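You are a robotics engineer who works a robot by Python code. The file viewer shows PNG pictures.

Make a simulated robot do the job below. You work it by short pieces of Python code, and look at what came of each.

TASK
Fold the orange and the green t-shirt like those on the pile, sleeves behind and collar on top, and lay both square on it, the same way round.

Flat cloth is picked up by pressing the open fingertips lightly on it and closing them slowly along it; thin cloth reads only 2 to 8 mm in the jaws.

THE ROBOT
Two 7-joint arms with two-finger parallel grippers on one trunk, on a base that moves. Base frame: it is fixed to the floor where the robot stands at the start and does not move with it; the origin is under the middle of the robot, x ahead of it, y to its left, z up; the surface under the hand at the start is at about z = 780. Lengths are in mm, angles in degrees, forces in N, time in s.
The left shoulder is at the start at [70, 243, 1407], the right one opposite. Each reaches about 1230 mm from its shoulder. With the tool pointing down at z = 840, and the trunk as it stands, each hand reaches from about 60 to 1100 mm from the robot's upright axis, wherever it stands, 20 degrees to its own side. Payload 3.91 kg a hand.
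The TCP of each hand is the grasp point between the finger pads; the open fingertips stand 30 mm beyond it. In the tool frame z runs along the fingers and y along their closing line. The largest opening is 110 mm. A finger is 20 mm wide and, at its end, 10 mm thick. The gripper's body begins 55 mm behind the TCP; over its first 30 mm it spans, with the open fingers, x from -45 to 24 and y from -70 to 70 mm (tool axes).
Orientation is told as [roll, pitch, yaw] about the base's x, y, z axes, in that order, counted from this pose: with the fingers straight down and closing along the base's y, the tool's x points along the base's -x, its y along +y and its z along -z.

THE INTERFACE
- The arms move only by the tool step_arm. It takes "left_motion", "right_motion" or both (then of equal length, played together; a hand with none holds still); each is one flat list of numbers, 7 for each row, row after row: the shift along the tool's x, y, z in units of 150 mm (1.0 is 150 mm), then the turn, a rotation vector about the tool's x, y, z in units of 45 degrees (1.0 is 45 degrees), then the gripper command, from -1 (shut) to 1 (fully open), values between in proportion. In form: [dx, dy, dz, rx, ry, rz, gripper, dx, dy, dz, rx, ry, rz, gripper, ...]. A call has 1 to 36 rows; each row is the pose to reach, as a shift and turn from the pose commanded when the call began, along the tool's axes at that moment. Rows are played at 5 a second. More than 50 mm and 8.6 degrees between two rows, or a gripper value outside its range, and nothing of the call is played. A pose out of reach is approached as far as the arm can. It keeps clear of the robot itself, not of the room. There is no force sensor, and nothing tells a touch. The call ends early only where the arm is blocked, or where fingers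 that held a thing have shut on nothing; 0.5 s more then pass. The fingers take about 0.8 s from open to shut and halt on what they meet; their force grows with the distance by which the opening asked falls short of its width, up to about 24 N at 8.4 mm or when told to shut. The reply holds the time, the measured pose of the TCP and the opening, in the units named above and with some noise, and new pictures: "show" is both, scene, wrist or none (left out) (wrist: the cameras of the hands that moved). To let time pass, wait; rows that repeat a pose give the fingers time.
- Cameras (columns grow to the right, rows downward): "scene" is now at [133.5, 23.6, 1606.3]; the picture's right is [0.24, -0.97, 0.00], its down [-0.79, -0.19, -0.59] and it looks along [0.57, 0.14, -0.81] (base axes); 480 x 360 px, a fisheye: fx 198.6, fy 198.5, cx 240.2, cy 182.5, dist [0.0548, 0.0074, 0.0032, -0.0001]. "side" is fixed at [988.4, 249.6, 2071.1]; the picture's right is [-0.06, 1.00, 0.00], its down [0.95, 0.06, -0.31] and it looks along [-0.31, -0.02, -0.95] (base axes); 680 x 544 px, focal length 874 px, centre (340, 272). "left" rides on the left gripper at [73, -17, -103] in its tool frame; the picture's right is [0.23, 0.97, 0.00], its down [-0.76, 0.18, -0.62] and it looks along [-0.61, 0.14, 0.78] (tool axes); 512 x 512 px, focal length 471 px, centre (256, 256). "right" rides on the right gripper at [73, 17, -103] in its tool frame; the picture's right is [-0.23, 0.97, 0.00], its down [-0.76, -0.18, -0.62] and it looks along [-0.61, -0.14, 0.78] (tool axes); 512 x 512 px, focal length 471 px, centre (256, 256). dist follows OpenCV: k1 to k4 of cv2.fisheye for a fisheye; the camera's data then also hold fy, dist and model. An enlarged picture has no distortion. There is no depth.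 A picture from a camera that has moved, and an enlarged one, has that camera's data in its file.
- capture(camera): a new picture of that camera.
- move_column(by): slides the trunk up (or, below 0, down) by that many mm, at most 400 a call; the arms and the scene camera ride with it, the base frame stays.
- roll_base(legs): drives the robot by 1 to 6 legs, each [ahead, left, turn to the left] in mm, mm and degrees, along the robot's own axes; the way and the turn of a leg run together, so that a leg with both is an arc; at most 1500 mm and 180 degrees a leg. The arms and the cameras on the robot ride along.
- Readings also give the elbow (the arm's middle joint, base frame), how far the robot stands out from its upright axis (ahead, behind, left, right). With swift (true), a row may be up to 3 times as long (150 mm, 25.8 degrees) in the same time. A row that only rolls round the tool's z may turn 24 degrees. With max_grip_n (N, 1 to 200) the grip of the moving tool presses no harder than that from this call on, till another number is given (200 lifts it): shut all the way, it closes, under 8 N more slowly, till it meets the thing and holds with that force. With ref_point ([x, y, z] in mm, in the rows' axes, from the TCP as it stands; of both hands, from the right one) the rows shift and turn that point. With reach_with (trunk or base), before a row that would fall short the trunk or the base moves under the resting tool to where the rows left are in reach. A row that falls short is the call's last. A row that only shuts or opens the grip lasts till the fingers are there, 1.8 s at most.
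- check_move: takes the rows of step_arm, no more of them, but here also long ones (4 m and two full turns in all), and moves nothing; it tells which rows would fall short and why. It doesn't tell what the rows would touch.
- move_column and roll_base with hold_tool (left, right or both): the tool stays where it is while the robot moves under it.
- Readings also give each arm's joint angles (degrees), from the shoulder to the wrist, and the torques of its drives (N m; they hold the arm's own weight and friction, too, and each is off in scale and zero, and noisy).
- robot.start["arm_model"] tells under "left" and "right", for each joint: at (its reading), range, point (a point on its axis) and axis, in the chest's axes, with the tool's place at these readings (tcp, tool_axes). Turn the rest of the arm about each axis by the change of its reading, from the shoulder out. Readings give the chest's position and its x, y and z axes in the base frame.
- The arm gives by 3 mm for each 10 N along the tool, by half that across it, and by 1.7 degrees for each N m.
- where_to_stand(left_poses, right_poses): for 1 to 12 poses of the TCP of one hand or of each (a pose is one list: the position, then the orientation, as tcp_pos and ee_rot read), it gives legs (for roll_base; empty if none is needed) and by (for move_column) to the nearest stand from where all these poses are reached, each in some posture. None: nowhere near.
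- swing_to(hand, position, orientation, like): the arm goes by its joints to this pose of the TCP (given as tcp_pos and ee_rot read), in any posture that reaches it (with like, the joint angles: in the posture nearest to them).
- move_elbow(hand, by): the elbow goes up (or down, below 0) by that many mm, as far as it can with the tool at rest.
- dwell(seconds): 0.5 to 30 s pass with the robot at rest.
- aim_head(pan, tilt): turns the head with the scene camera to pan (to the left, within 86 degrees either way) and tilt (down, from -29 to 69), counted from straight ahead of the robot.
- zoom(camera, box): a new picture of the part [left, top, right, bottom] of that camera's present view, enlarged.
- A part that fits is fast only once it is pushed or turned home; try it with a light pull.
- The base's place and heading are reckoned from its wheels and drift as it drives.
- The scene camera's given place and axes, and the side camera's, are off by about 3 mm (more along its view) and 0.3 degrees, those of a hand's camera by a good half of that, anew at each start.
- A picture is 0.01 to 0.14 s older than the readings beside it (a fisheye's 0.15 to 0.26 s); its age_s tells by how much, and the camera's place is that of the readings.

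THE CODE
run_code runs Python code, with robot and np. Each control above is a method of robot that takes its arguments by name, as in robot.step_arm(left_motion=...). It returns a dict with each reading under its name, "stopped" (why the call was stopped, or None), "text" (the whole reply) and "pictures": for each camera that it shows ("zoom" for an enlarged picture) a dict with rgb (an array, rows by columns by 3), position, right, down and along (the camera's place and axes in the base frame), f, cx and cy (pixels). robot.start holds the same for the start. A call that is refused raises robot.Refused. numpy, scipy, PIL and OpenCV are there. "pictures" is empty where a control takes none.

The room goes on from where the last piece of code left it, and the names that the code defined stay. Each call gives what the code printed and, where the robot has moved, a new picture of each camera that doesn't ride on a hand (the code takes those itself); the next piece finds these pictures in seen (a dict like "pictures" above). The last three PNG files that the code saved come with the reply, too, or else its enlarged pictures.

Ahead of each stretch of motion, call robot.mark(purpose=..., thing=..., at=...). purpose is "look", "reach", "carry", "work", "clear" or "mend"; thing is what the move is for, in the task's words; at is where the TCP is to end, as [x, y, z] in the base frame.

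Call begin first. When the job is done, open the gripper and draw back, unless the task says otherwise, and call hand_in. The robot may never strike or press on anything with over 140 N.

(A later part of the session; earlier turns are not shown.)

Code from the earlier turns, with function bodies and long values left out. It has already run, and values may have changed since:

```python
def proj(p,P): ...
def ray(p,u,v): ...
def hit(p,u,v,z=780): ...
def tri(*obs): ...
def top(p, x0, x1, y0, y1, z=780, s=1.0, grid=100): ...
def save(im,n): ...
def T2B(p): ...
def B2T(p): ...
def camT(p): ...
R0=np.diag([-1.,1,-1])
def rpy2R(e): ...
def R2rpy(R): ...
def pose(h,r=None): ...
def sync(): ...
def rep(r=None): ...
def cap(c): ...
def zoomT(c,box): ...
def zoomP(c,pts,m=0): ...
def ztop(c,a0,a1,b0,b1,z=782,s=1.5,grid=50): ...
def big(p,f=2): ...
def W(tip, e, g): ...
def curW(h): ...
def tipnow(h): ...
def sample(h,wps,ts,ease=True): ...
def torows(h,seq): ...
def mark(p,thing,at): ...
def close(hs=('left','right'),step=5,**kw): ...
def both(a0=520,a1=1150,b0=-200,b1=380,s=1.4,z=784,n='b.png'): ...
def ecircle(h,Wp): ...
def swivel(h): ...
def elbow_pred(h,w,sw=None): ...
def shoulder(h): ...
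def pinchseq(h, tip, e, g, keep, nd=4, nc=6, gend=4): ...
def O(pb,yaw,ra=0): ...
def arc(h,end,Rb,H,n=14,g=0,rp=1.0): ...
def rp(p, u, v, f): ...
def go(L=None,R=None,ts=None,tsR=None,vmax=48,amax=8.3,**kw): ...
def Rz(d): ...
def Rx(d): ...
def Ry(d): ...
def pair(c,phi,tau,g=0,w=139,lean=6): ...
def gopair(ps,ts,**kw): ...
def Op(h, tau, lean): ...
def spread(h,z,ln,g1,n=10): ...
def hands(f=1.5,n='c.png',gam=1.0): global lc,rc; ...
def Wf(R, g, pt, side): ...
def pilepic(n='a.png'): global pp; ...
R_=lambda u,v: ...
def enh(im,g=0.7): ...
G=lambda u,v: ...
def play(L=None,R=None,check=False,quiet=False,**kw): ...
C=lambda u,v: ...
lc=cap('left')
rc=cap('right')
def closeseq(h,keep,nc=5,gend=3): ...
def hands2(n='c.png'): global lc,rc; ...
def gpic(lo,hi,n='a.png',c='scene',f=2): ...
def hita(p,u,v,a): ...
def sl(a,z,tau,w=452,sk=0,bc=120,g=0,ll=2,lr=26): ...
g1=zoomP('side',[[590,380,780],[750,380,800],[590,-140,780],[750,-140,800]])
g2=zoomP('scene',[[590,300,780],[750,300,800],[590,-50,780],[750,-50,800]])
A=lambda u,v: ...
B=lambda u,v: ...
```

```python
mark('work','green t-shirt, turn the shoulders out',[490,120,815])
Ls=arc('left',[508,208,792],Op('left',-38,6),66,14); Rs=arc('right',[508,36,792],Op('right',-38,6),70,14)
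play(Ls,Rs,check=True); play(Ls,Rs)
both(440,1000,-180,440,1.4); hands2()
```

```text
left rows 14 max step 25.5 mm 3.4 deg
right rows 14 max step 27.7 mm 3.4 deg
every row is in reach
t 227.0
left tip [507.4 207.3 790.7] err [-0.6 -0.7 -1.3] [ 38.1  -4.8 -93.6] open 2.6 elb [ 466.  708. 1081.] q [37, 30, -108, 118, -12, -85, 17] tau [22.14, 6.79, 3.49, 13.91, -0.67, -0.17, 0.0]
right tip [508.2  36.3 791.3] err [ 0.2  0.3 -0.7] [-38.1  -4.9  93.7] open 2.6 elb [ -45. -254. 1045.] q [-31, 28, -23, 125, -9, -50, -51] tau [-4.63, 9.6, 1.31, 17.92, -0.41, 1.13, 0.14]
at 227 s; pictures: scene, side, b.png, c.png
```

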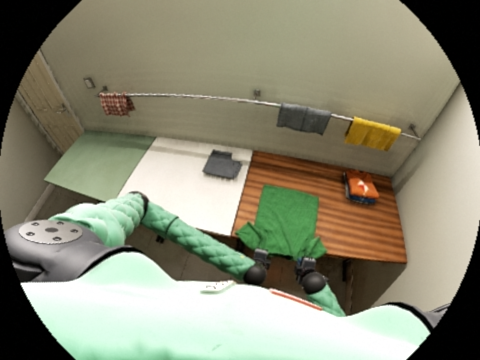

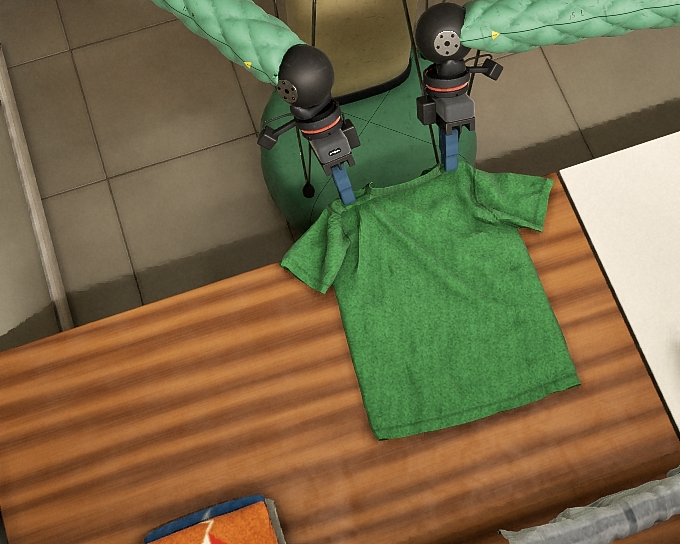

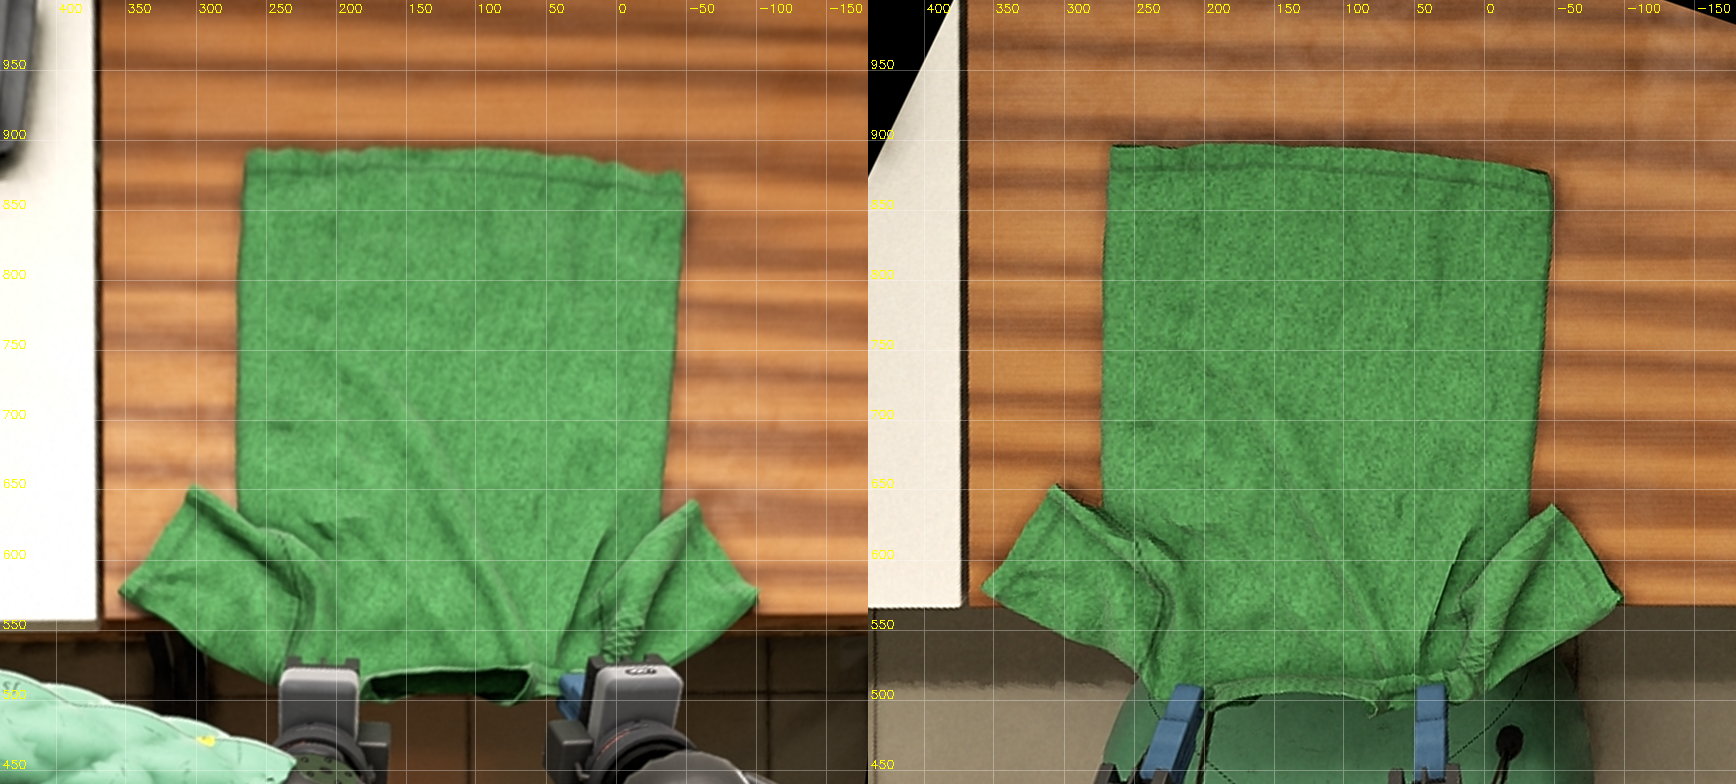

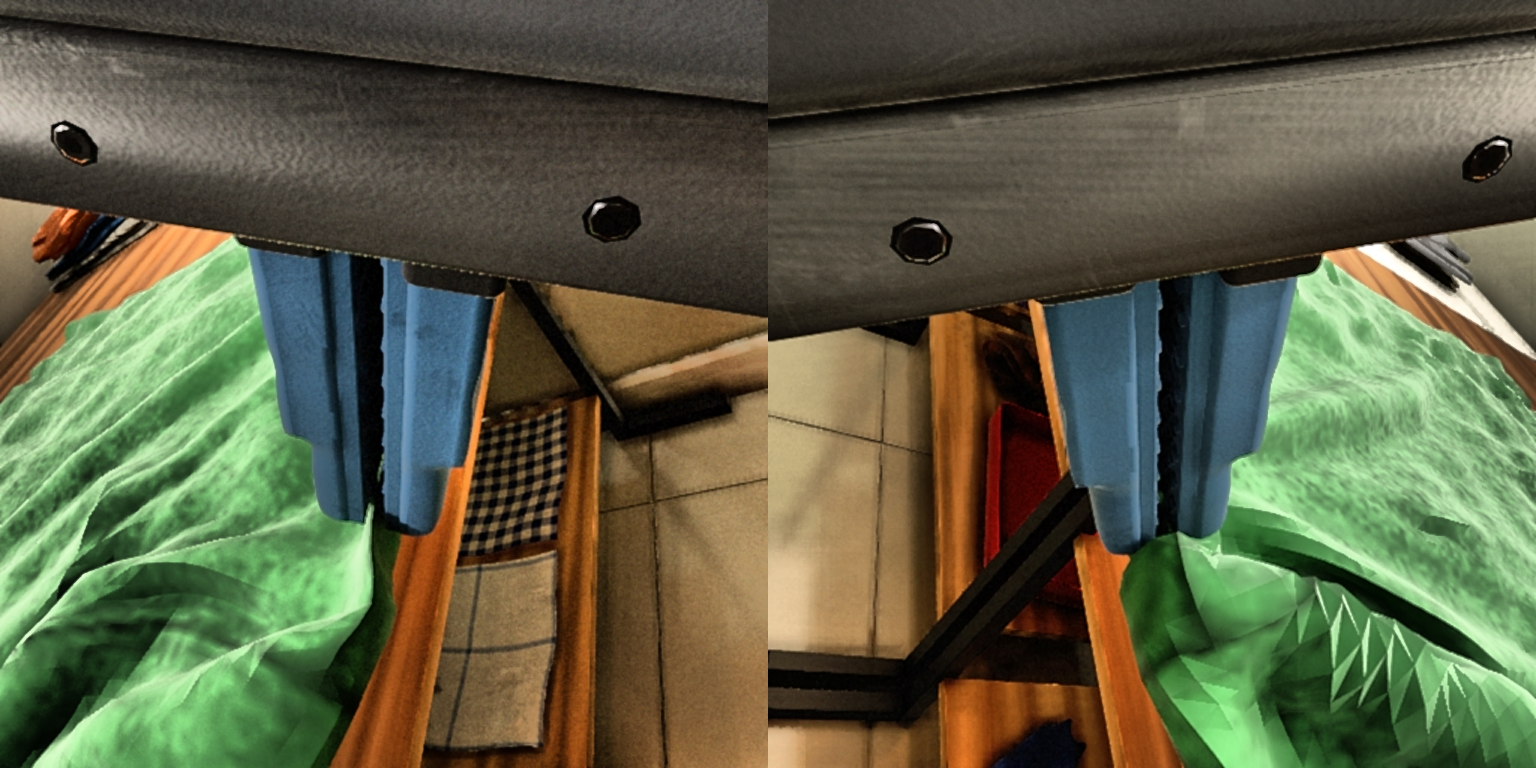

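```python
mark('clear','green t-shirt shoulders',[460,120,850])
go([W([505,208,790],Op('left',-40,6),16),W([482,210,796],Op('left',-38,6),22)],[W([505,36,790],Op('right',-40,6),16),W([482,34,796],Op('right',-38,6),22)],[2,5],quiet=True)
mark('reach','green t-shirt, hem corners',[875,110,830])
Lw=[W([492,215,850],O(-30,-84),26),W([690,240,880],O(-18,-42),28),W([880,247,802],O(-12,0),28)]
Rw=[W([492,30,850],O(-30,84),26),W([680,-5,880],O(-18,42),28),W([864,-26,802],O(-12,0),28)]
go(Lw,Rw,[4,11,18],check=True); go(Lw,Rw,[4,11,18])
both(440,1000,-180,440,1.4); hands2()
save(np.hstack([top(lc,810,950,180,320,784,4,20),top(rc,800,940,-100,40,784,4,20)]),'a.png')
```

```text
left rows 18 max step 39.6 mm 8.0 deg
right rows 18 max step 38.7 mm 8.0 deg
every row is in reach
t 233.8
left tip [880.2 246.4 801. ] err [ 0.2 -0.6 -1. ] [ -0.1 -11.8  -0.1] open 27.8 elb [ 498.  622. 1064.] q [35, 20, -60, 84, 30, -81, 52] tau [35.71, 3.27, 6.64, 12.27, -0.19, 0.17, 0.31]
right tip [865.2 -26.7 800.9] err [ 1.2 -0.7 -1.1] [ -0.1 -11.8  -0.1] open 26.0 elb [318.  28. 955.] q [11, -5, 6, 91, -5, -90, -6] tau [33.65, -5.42, -1.87, 14.77, 0.13, 1.05, -0.15]
at 234 s; pictures: scene, side, b.png, c.png, a.png
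```

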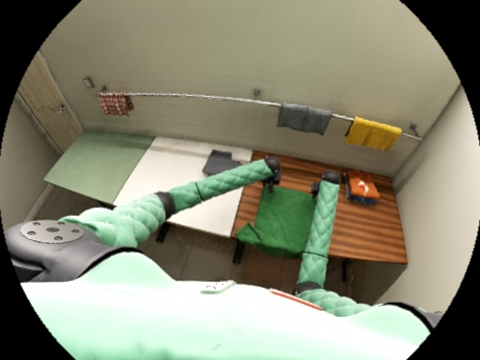

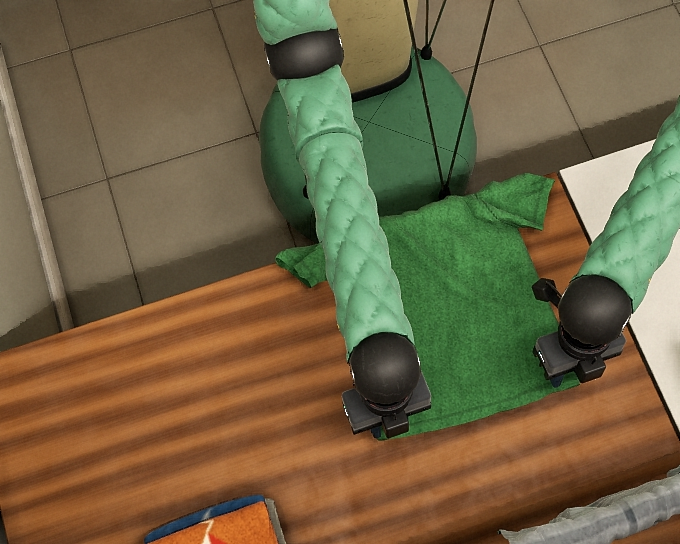

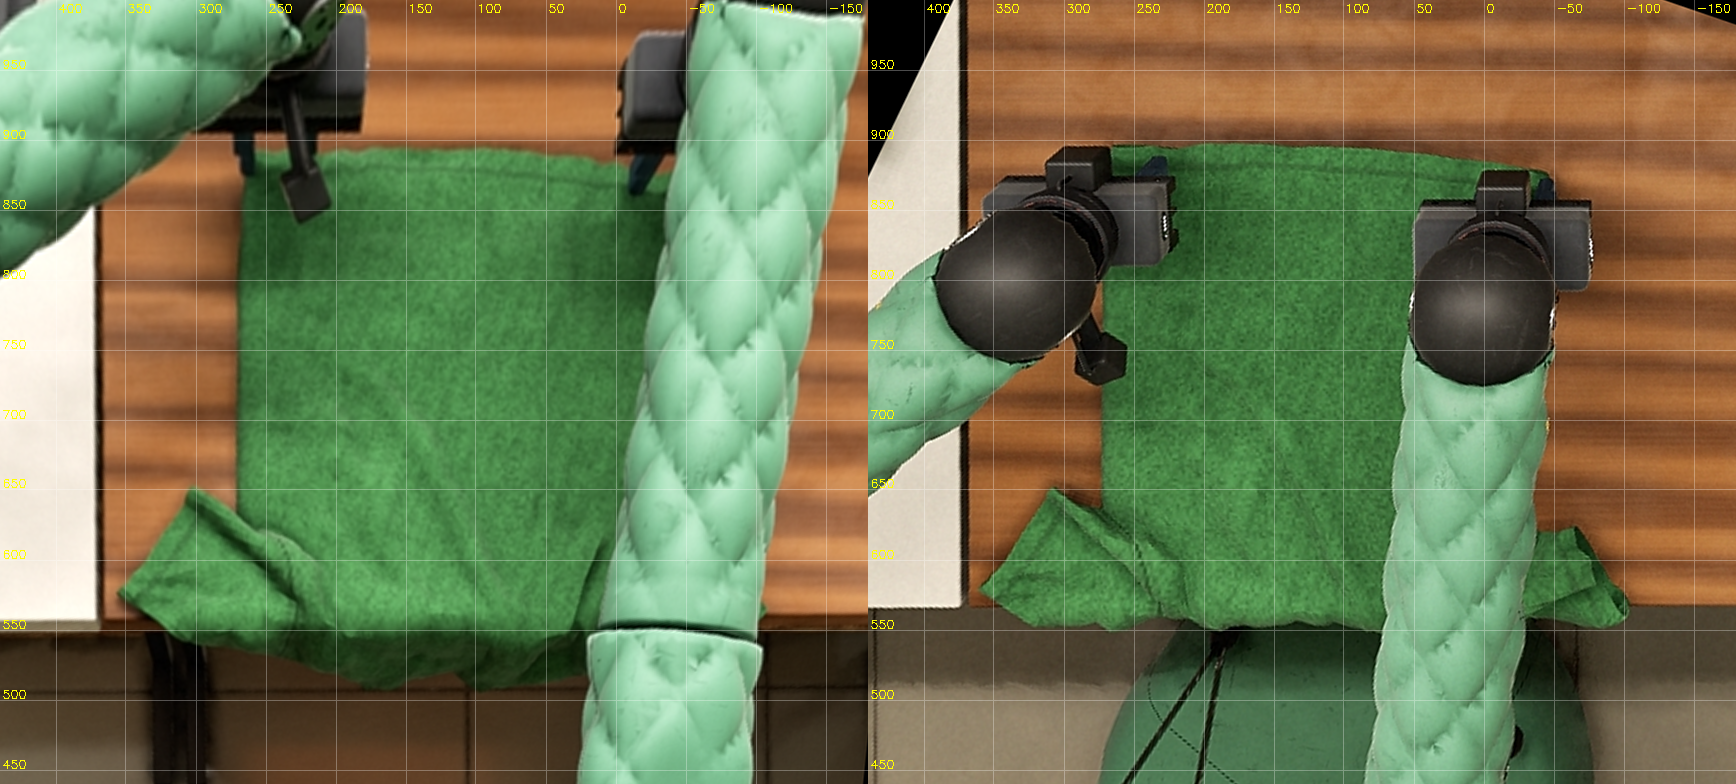

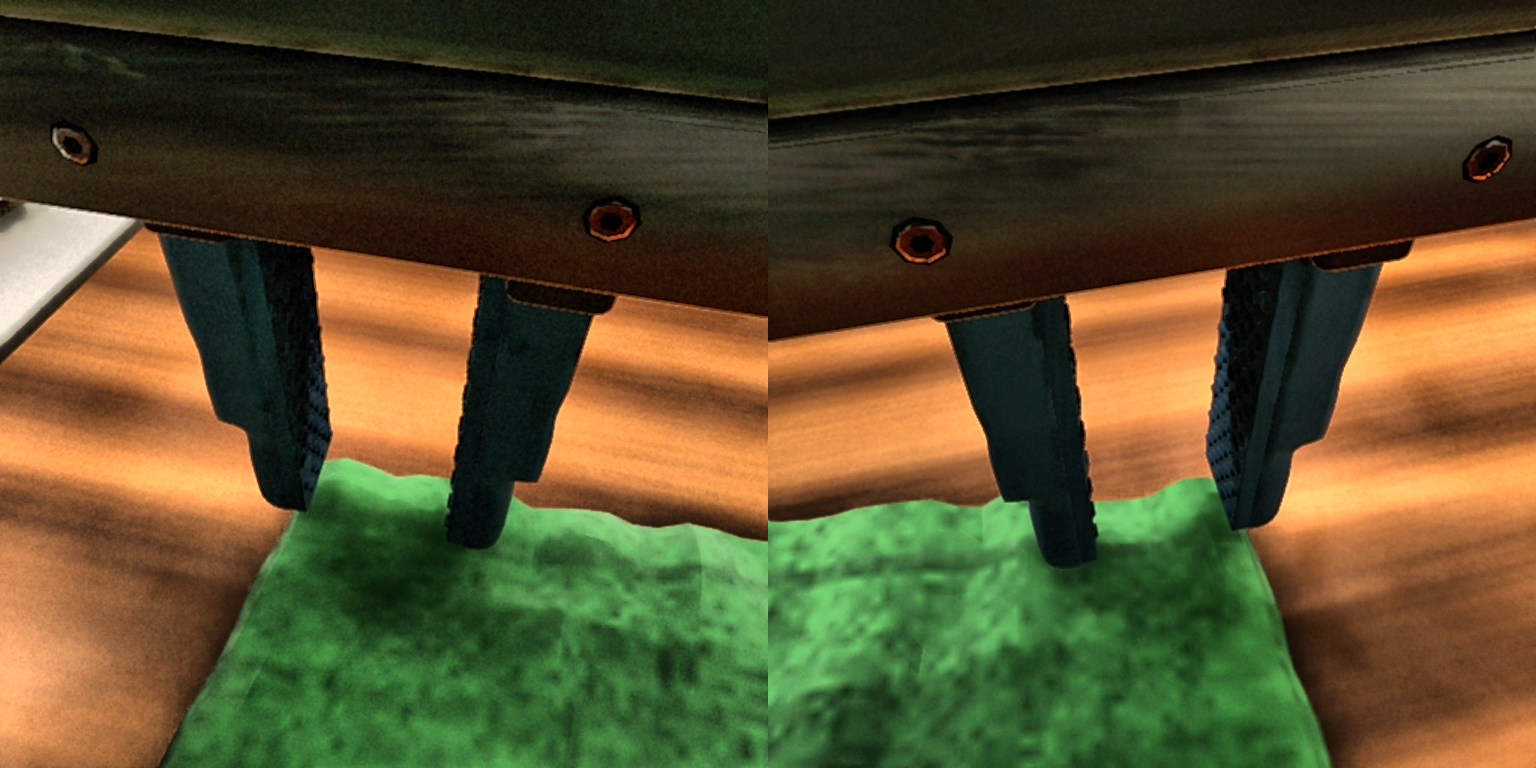

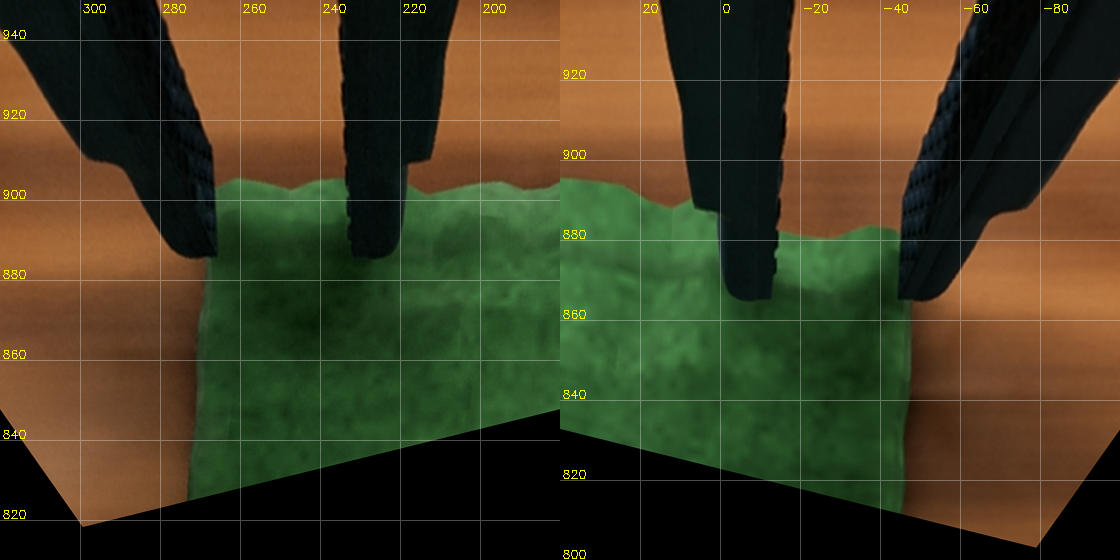

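```python
mark('work','green t-shirt, slide it square',[974,110,813])
go([W([884,250,783.2],O(-12,0),28),W([884,250,783.2],O(-12,0),28),W([980,262,783.2],O(-12,0),28)],
   [W([864,-27,783.2],O(-12,0),28),W([864,-27,783.2],O(-12,0),28),W([978,-17,783.2],O(-12,0),28)],[4,5,15])
both(500,1060,-180,440,1.4); hands2()
```

```text
t 237.2
left tip [979.8 261.  783.9] err [-0.2 -1.   0.7] [ -0.3 -11.8   0. ] open 27.8 elb [ 545.  577. 1089.] q [41, 15, -58, 68, 33, -75, 44] tau [39.12, 5.41, 5.01, 10.19, -0.47, 0.12, 0.26]
right tip [978.5 -18.2 783.7] err [ 0.5 -1.2  0.5] [  0.  -11.7  -0.1] open 26.0 elb [426.  20. 996.] q [23, -4, 6, 72, -5, -83, -5] tau [41.17, -5.62, -2.62, 13.9, -0.05, 1.16, -0.09]
at 237 s; pictures: scene, side, b.png, c.png
```

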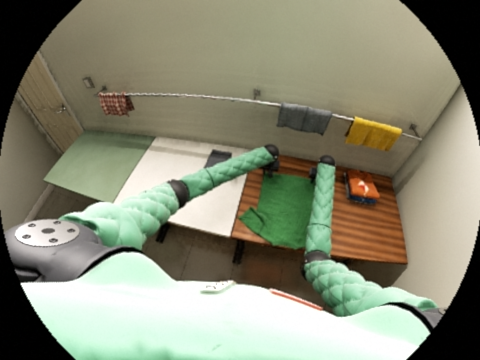

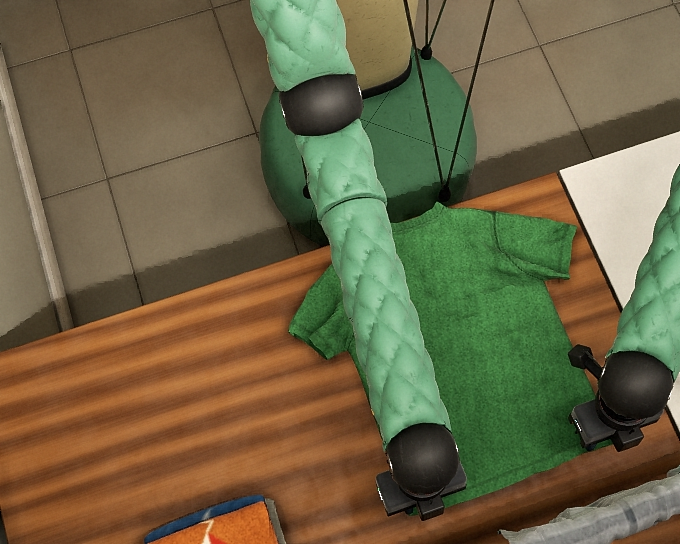

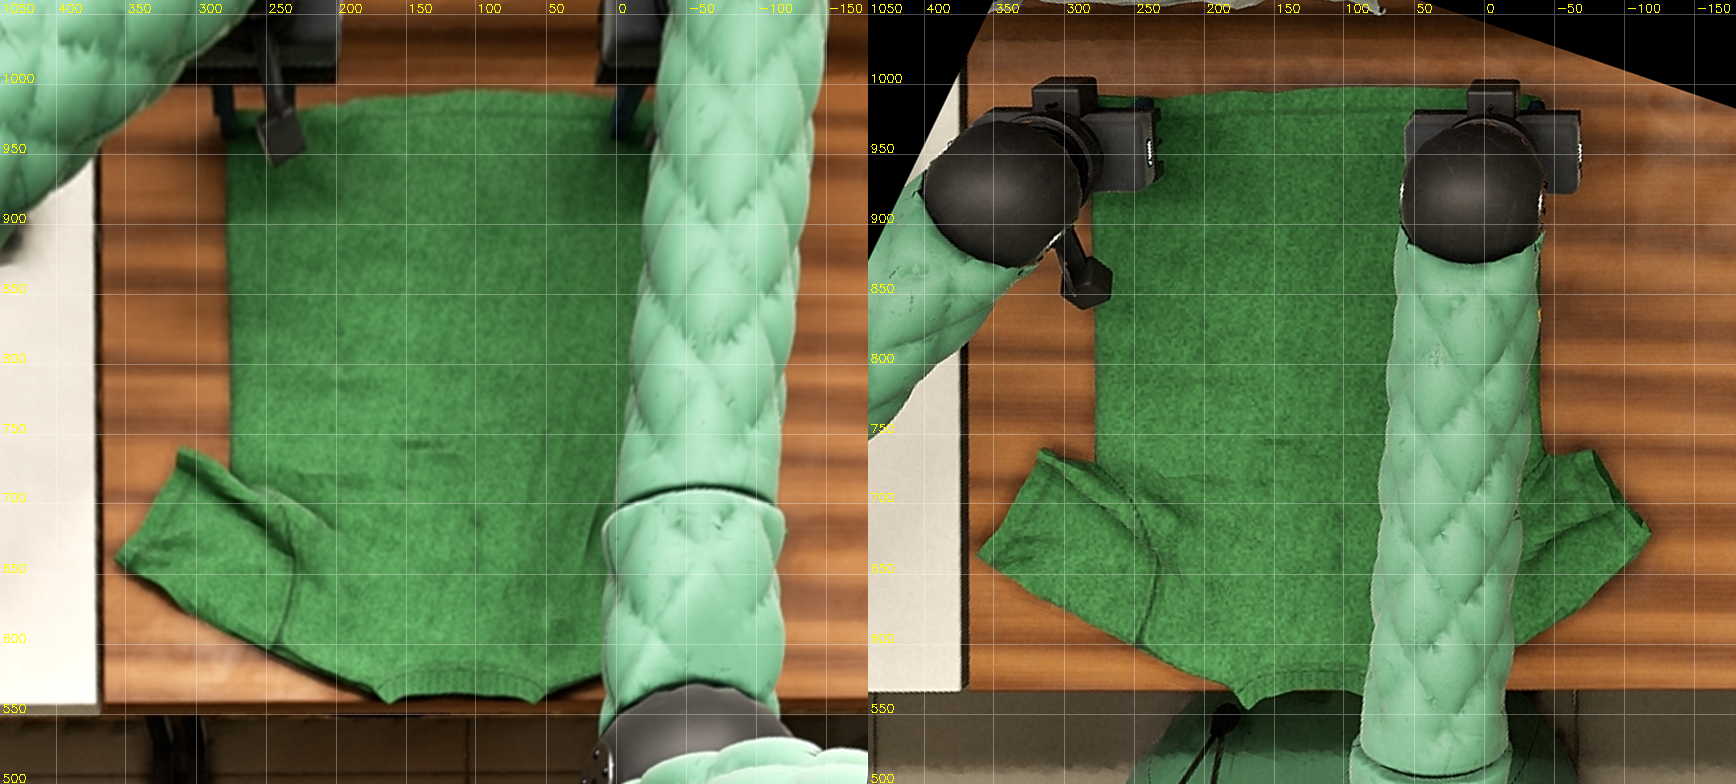

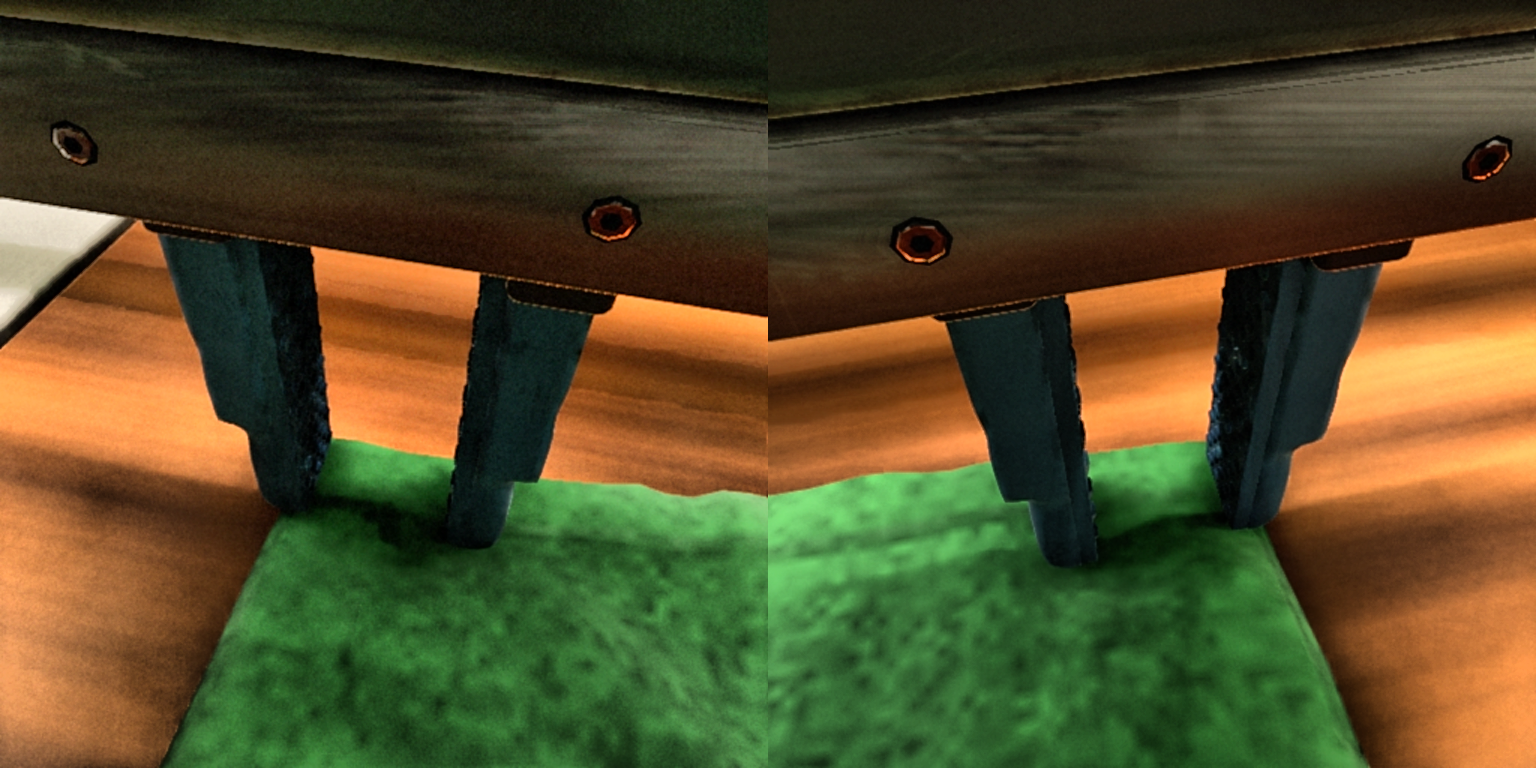

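```python
def Oc(yaw,lean,roll): # closing line turned by yaw; lean about it (below 0: fingers forward); roll about the hinge (above 0: fingers point to +b)
    return Rz(yaw)@Rx(roll)@Ry(lean)@R0
mark('reach','green t-shirt, left sleeve and hem corner',[682,342,832])
Rw=[W([965,-10,825],O(-12,0),28),W([790,120,865],Oc(-12,-12,0),28),W([687,341,803],Oc(-30,-10,-4),26)]
Lw=[W([980,263,790],Oc(0,-12,-1),28),W([981,268,791],Oc(0,-12,-4),26),W([981,269,791],Oc(0,-12,-4),26)]
go(Lw,Rw,[3,9,17],check=True); go(Lw,Rw,[3,9,17])
both(500,1060,-180,440,1.4); hands2()
save(np.hstack([top(lc,900,1040,200,340,784,4,20),top(rc,620,760,270,410,786,4,20)]),'a.png')
```

```text
left rows 17 max step 3.2 mm 0.7 deg
right rows 17 max step 46.7 mm 3.1 deg
every row is in reach
t 241.2
left tip [981.7 268.5 790.3] err [ 0.7 -0.5 -0.7] [ -4.1 -11.9   0.8] open 27.8 elb [ 540.  590. 1087.] q [40, 16, -56, 69, 36, -73, 42] tau [41.26, 4.64, 7.15, 12.47, -0.02, 0.38, 0.15]
right tip [688.6 341.5 802.1] err [ 1.6  0.5 -0.9] [ -4.1 -10.  -29.3] open 26.0 elb [271.  60. 948.] q [7, -5, -39, 94, -11, -102, 66] tau [24.53, -22.49, 0.05, 16.86, -0.2, 0.66, -0.09]
at 241 s; pictures: scene, side, b.png, c.png, a.png
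```

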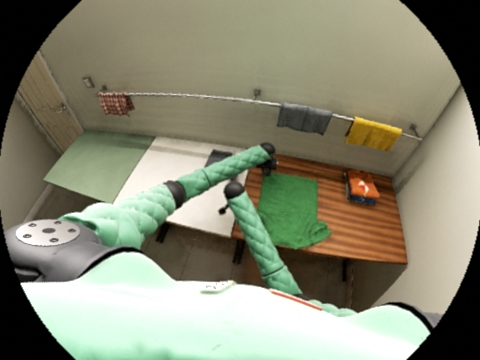

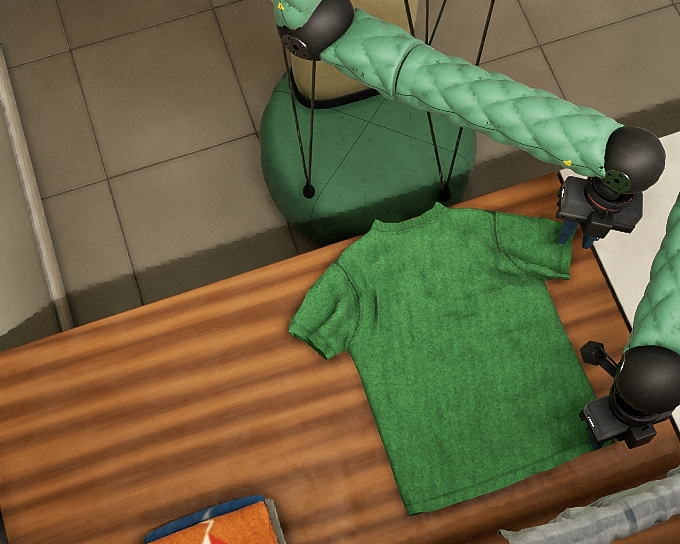

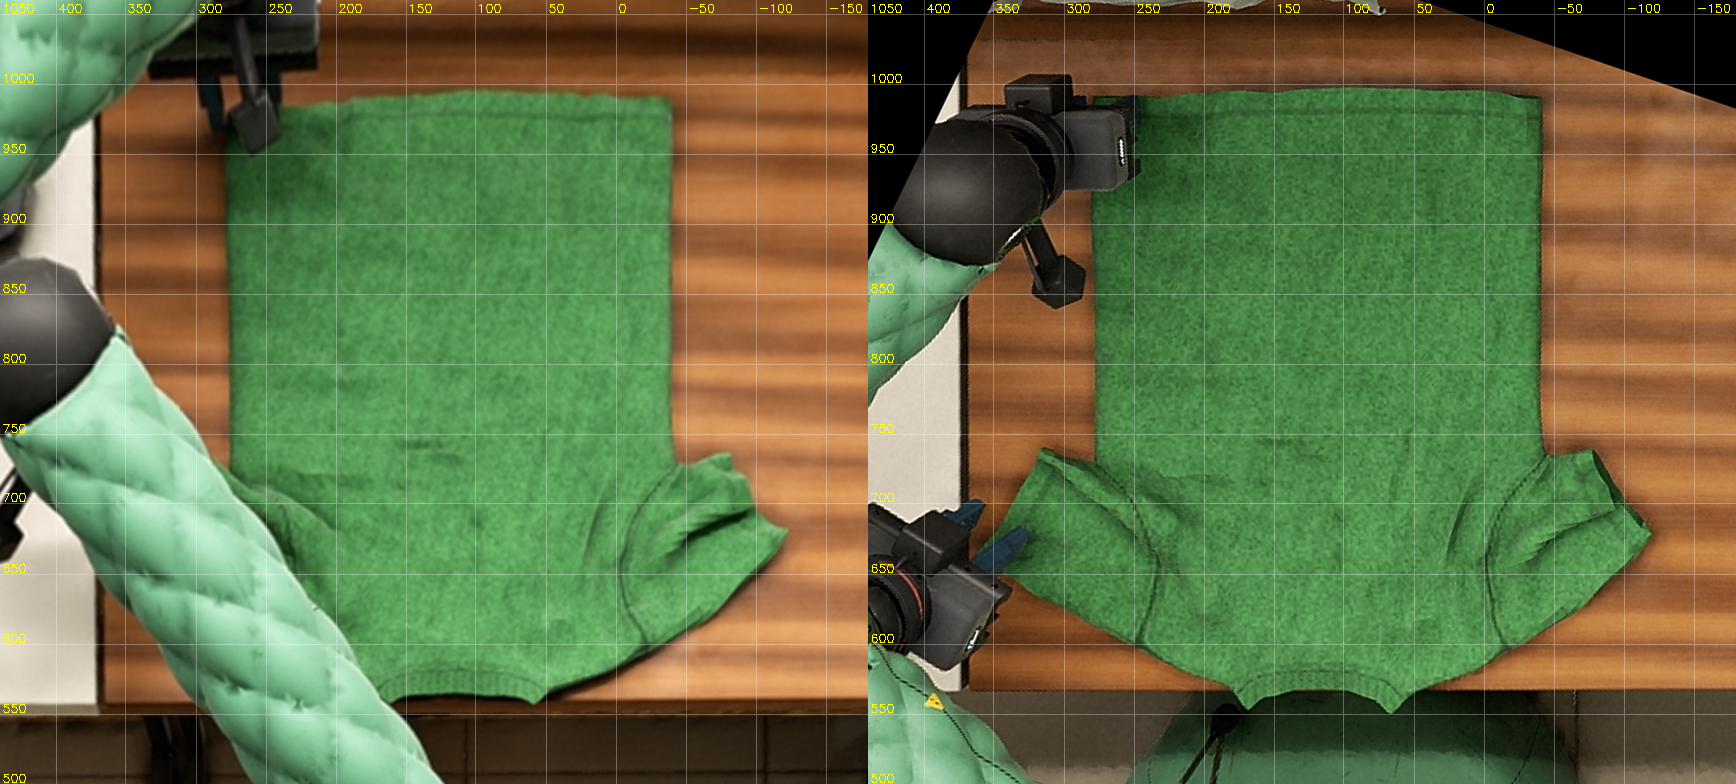

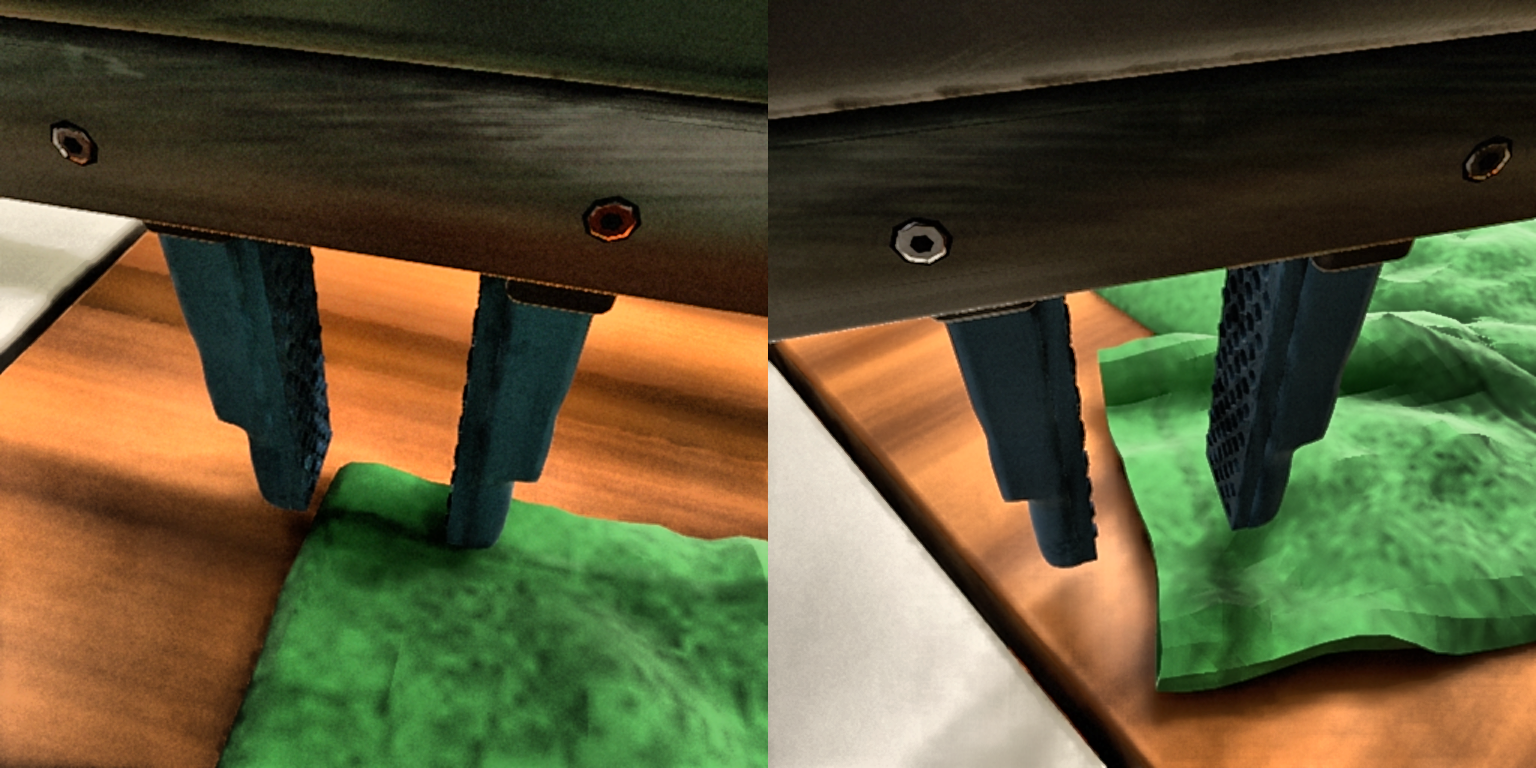

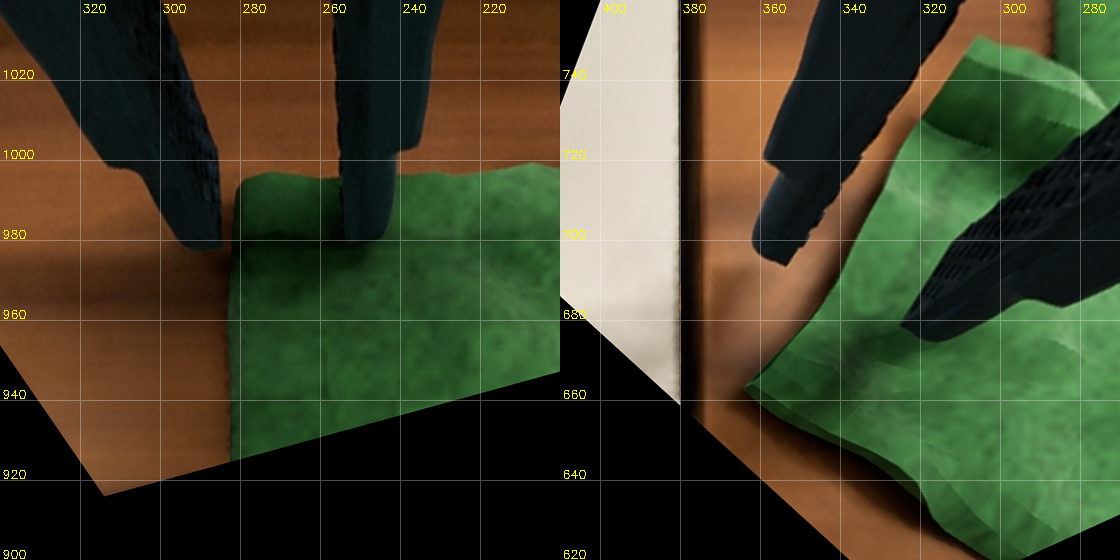

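```python
mark('work','green t-shirt, pinch left side',[668,328,813])
play(pinchseq('left',[980,272,781.7],Oc(0,-12,-4),26,[0,-1,0],nd=4,nc=6),pinchseq('right',[677,336.5,781.5],Oc(-30,-10,-4),26,[-0.5,-0.87,0],nd=4,nc=6))
hands2()
```

```text
t 244.2
left tip [980.8 260.3 783.6] err [ 0.8 -0.7  1.9] [ -4.  -12.1   0.6] open 2.3 elb [ 540.  580. 1085.] q [40, 15, -57, 68, 35, -72, 42] tau [38.17, 2.56, 3.15, 10.11, 0.14, 0.07, -0.06]
right tip [672.8 327.8 783.1] err [1.3 0.9 1.6] [ -3.9  -9.8 -29.4] open 3.1 elb [252.  48. 943.] q [5, -4, -39, 95, -11, -101, 66] tau [20.07, -17.25, 0.13, 13.78, -0.07, 0.38, 0.06]
at 244 s; pictures: scene, side, c.png
```

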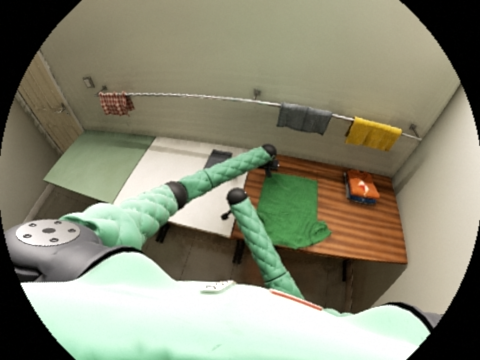

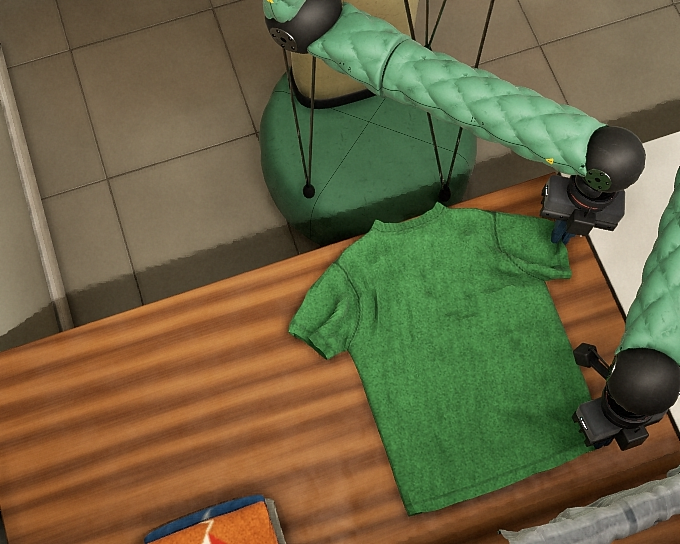

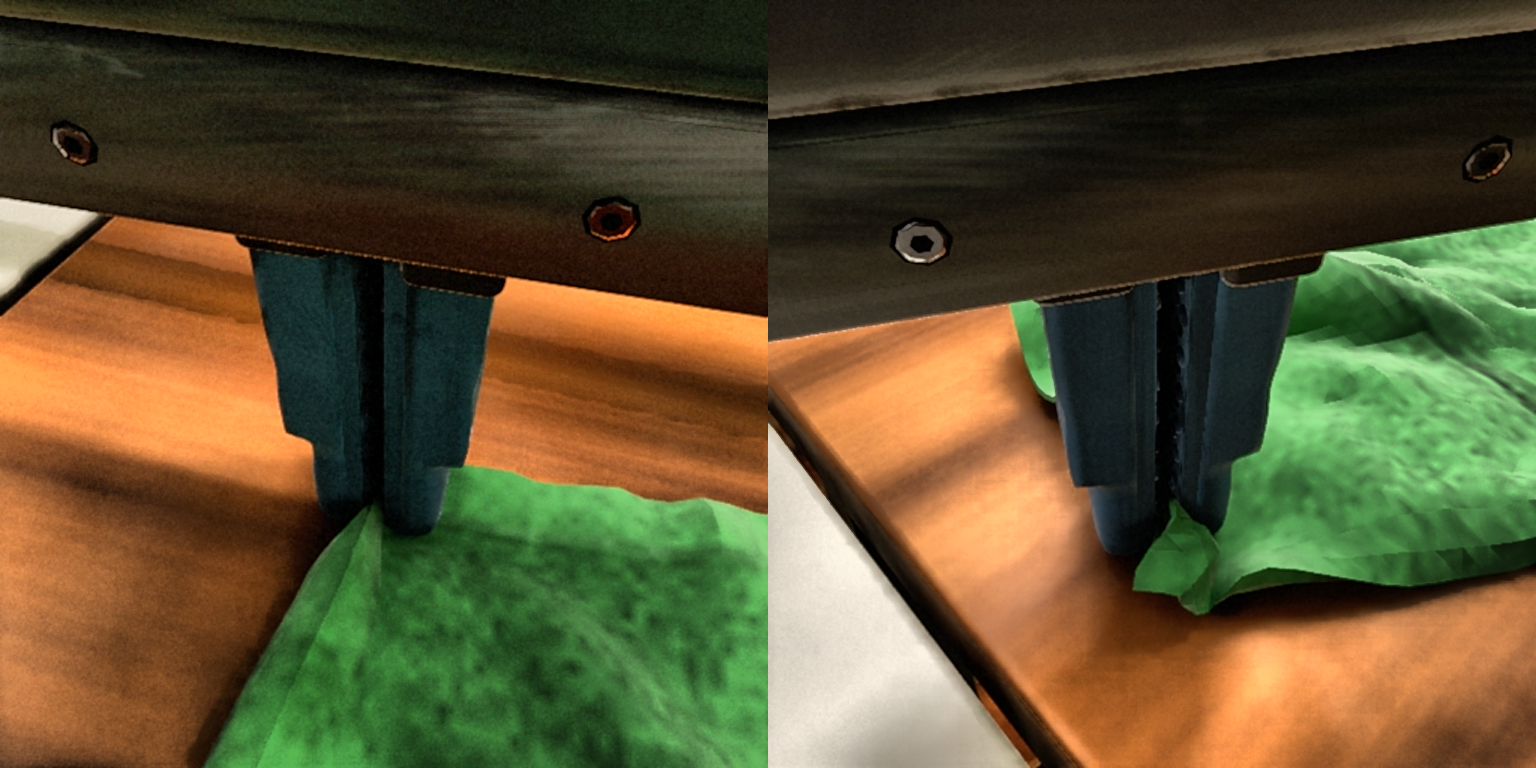

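```python
import inspect
rep()
both(520,1060,-160,420,1.4,783)
```

```text
t 244.2 stopped None
left [974.5 262.3 812.9] [ -4.  -12.1   0.6] open 2.3 elbow [ 540.  580. 1085.] q [40, 15, -57, 68, 35, -72, 42] tau [38.17, 2.56, 3.15, 10.11, 0.14, 0.07, -0.06]
right [669.3 332.1 812.6] [ -3.9  -9.8 -29.4] open 3.1 elbow [252.  48. 943.] q [5, -4, -39, 95, -11, -101, 66] tau [20.07, -17.25, 0.13, 13.78, -0.07, 0.38, 0.06]
at 244 s; pictures: b.png
```

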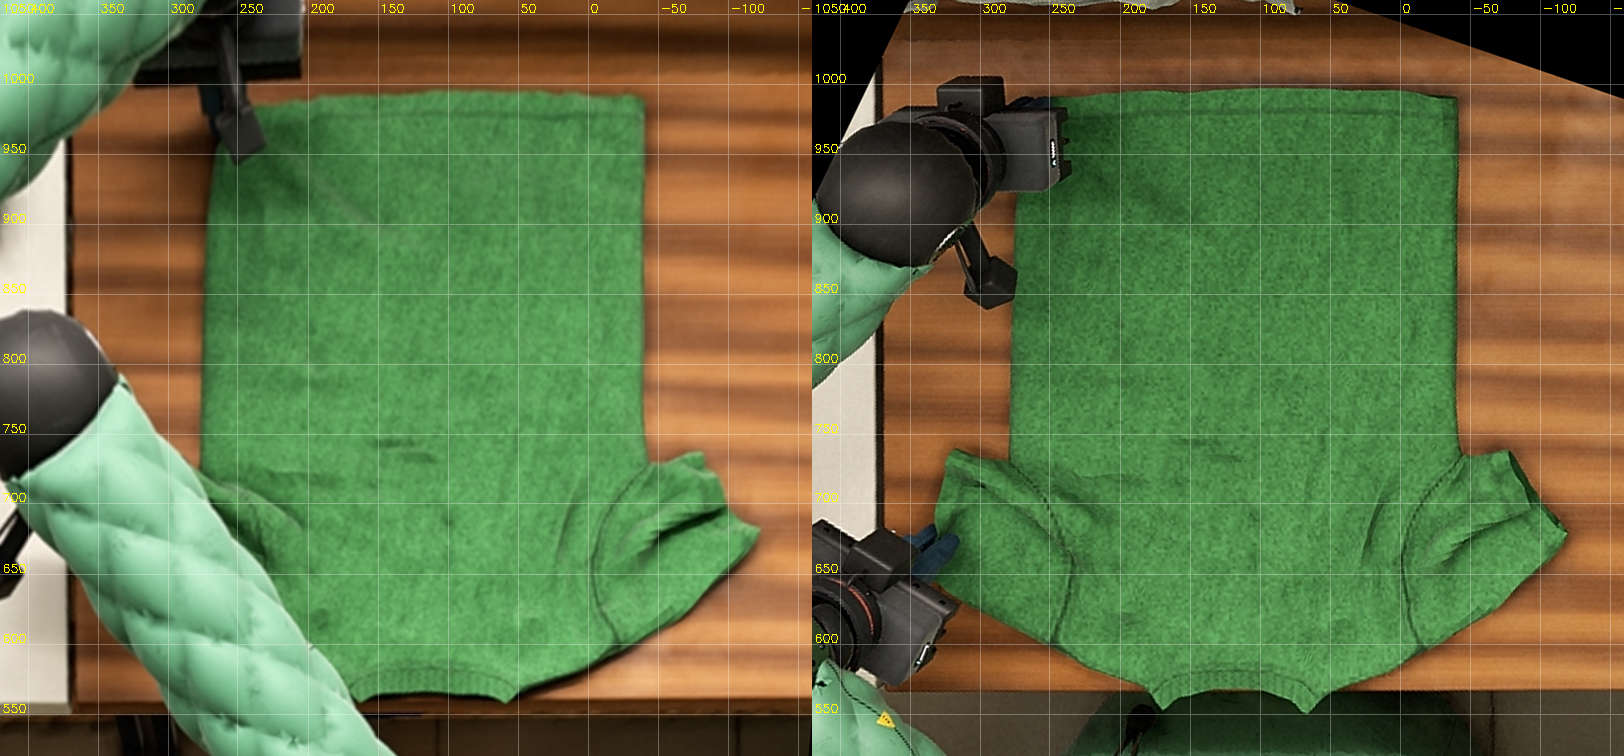

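```python
L=arc('left',(980,171,805),Oc(0,-12,35),28,n=14)
R=arc('right',(672,121,810),Oc(30,-10,35),72,n=14)
r=play(L,R,check=True)
print(r['text'][:600])
```

```text
left rows 14 max step 14.7 mm 3.5 deg
right rows 14 max step 31.1 mm 6.3 deg
every row is in reach
Traceback (most recent call last):
  File "code79", line 5, in <module>
    print(r['text'][:600])
          ~^^^^^^^^
TypeError: 'NoneType' object is not subscriptable
at 244 s; pictures: scene, side
```

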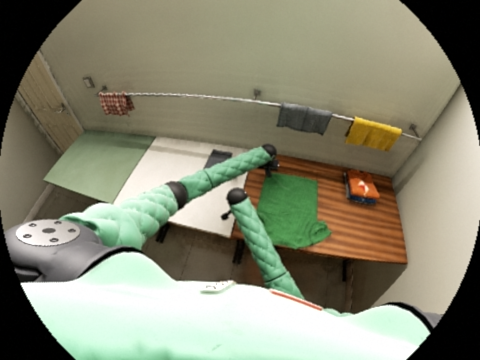

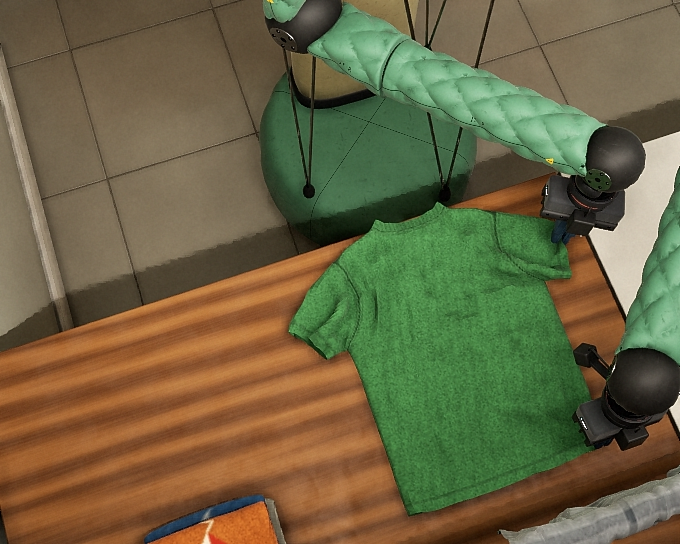

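```python
mark('work','green t-shirt: fold left side in',(672,104,834))
r=play(L,R)
rep()
both(520,1060,-160,420,1.4,790)
hands()
```

```text
t 248.1
left tip [980.3 170.2 803.3] err [ 0.3 -0.8 -1.7] [35.6 -9.5 -6.7] open 2.3 elb [ 600.  395. 1140.] q [50, -4, -73, 46, 17, -94, 49] tau [45.93, -7.45, 4.97, 9.75, -0.51, -0.59, 0.06]
right tip [672.9 121.2 809.4] err [ 0.9  0.2 -0.6] [35.5 -8.2 23.9] open 2.9 elb [ 230. -191.  967.] q [2, 21, -21, 103, 55, -89, -1] tau [23.22, 8.19, 4.32, 16.81, 0.69, 0.78, 0.06]
t 248.1 stopped None
left [974.2 153.3 827.4] [35.6 -9.5 -6.7] open 2.3 elbow [ 600.  395. 1140.] q [50, -4, -73, 46, 17, -94, 49] tau [45.93, -7.45, 4.97, 9.75, -0.51, -0.59, 0.06]
right [676.8 103.9 833.6] [35.5 -8.2 23.9] open 2.9 elbow [ 230. -191.  967.] q [2, 21, -21, 103, 55, -89, -1] tau [23.22, 8.19, 4.32, 16.81, 0.69, 0.78, 0.06]
at 248 s; pictures: scene, side, b.png, c.png
```

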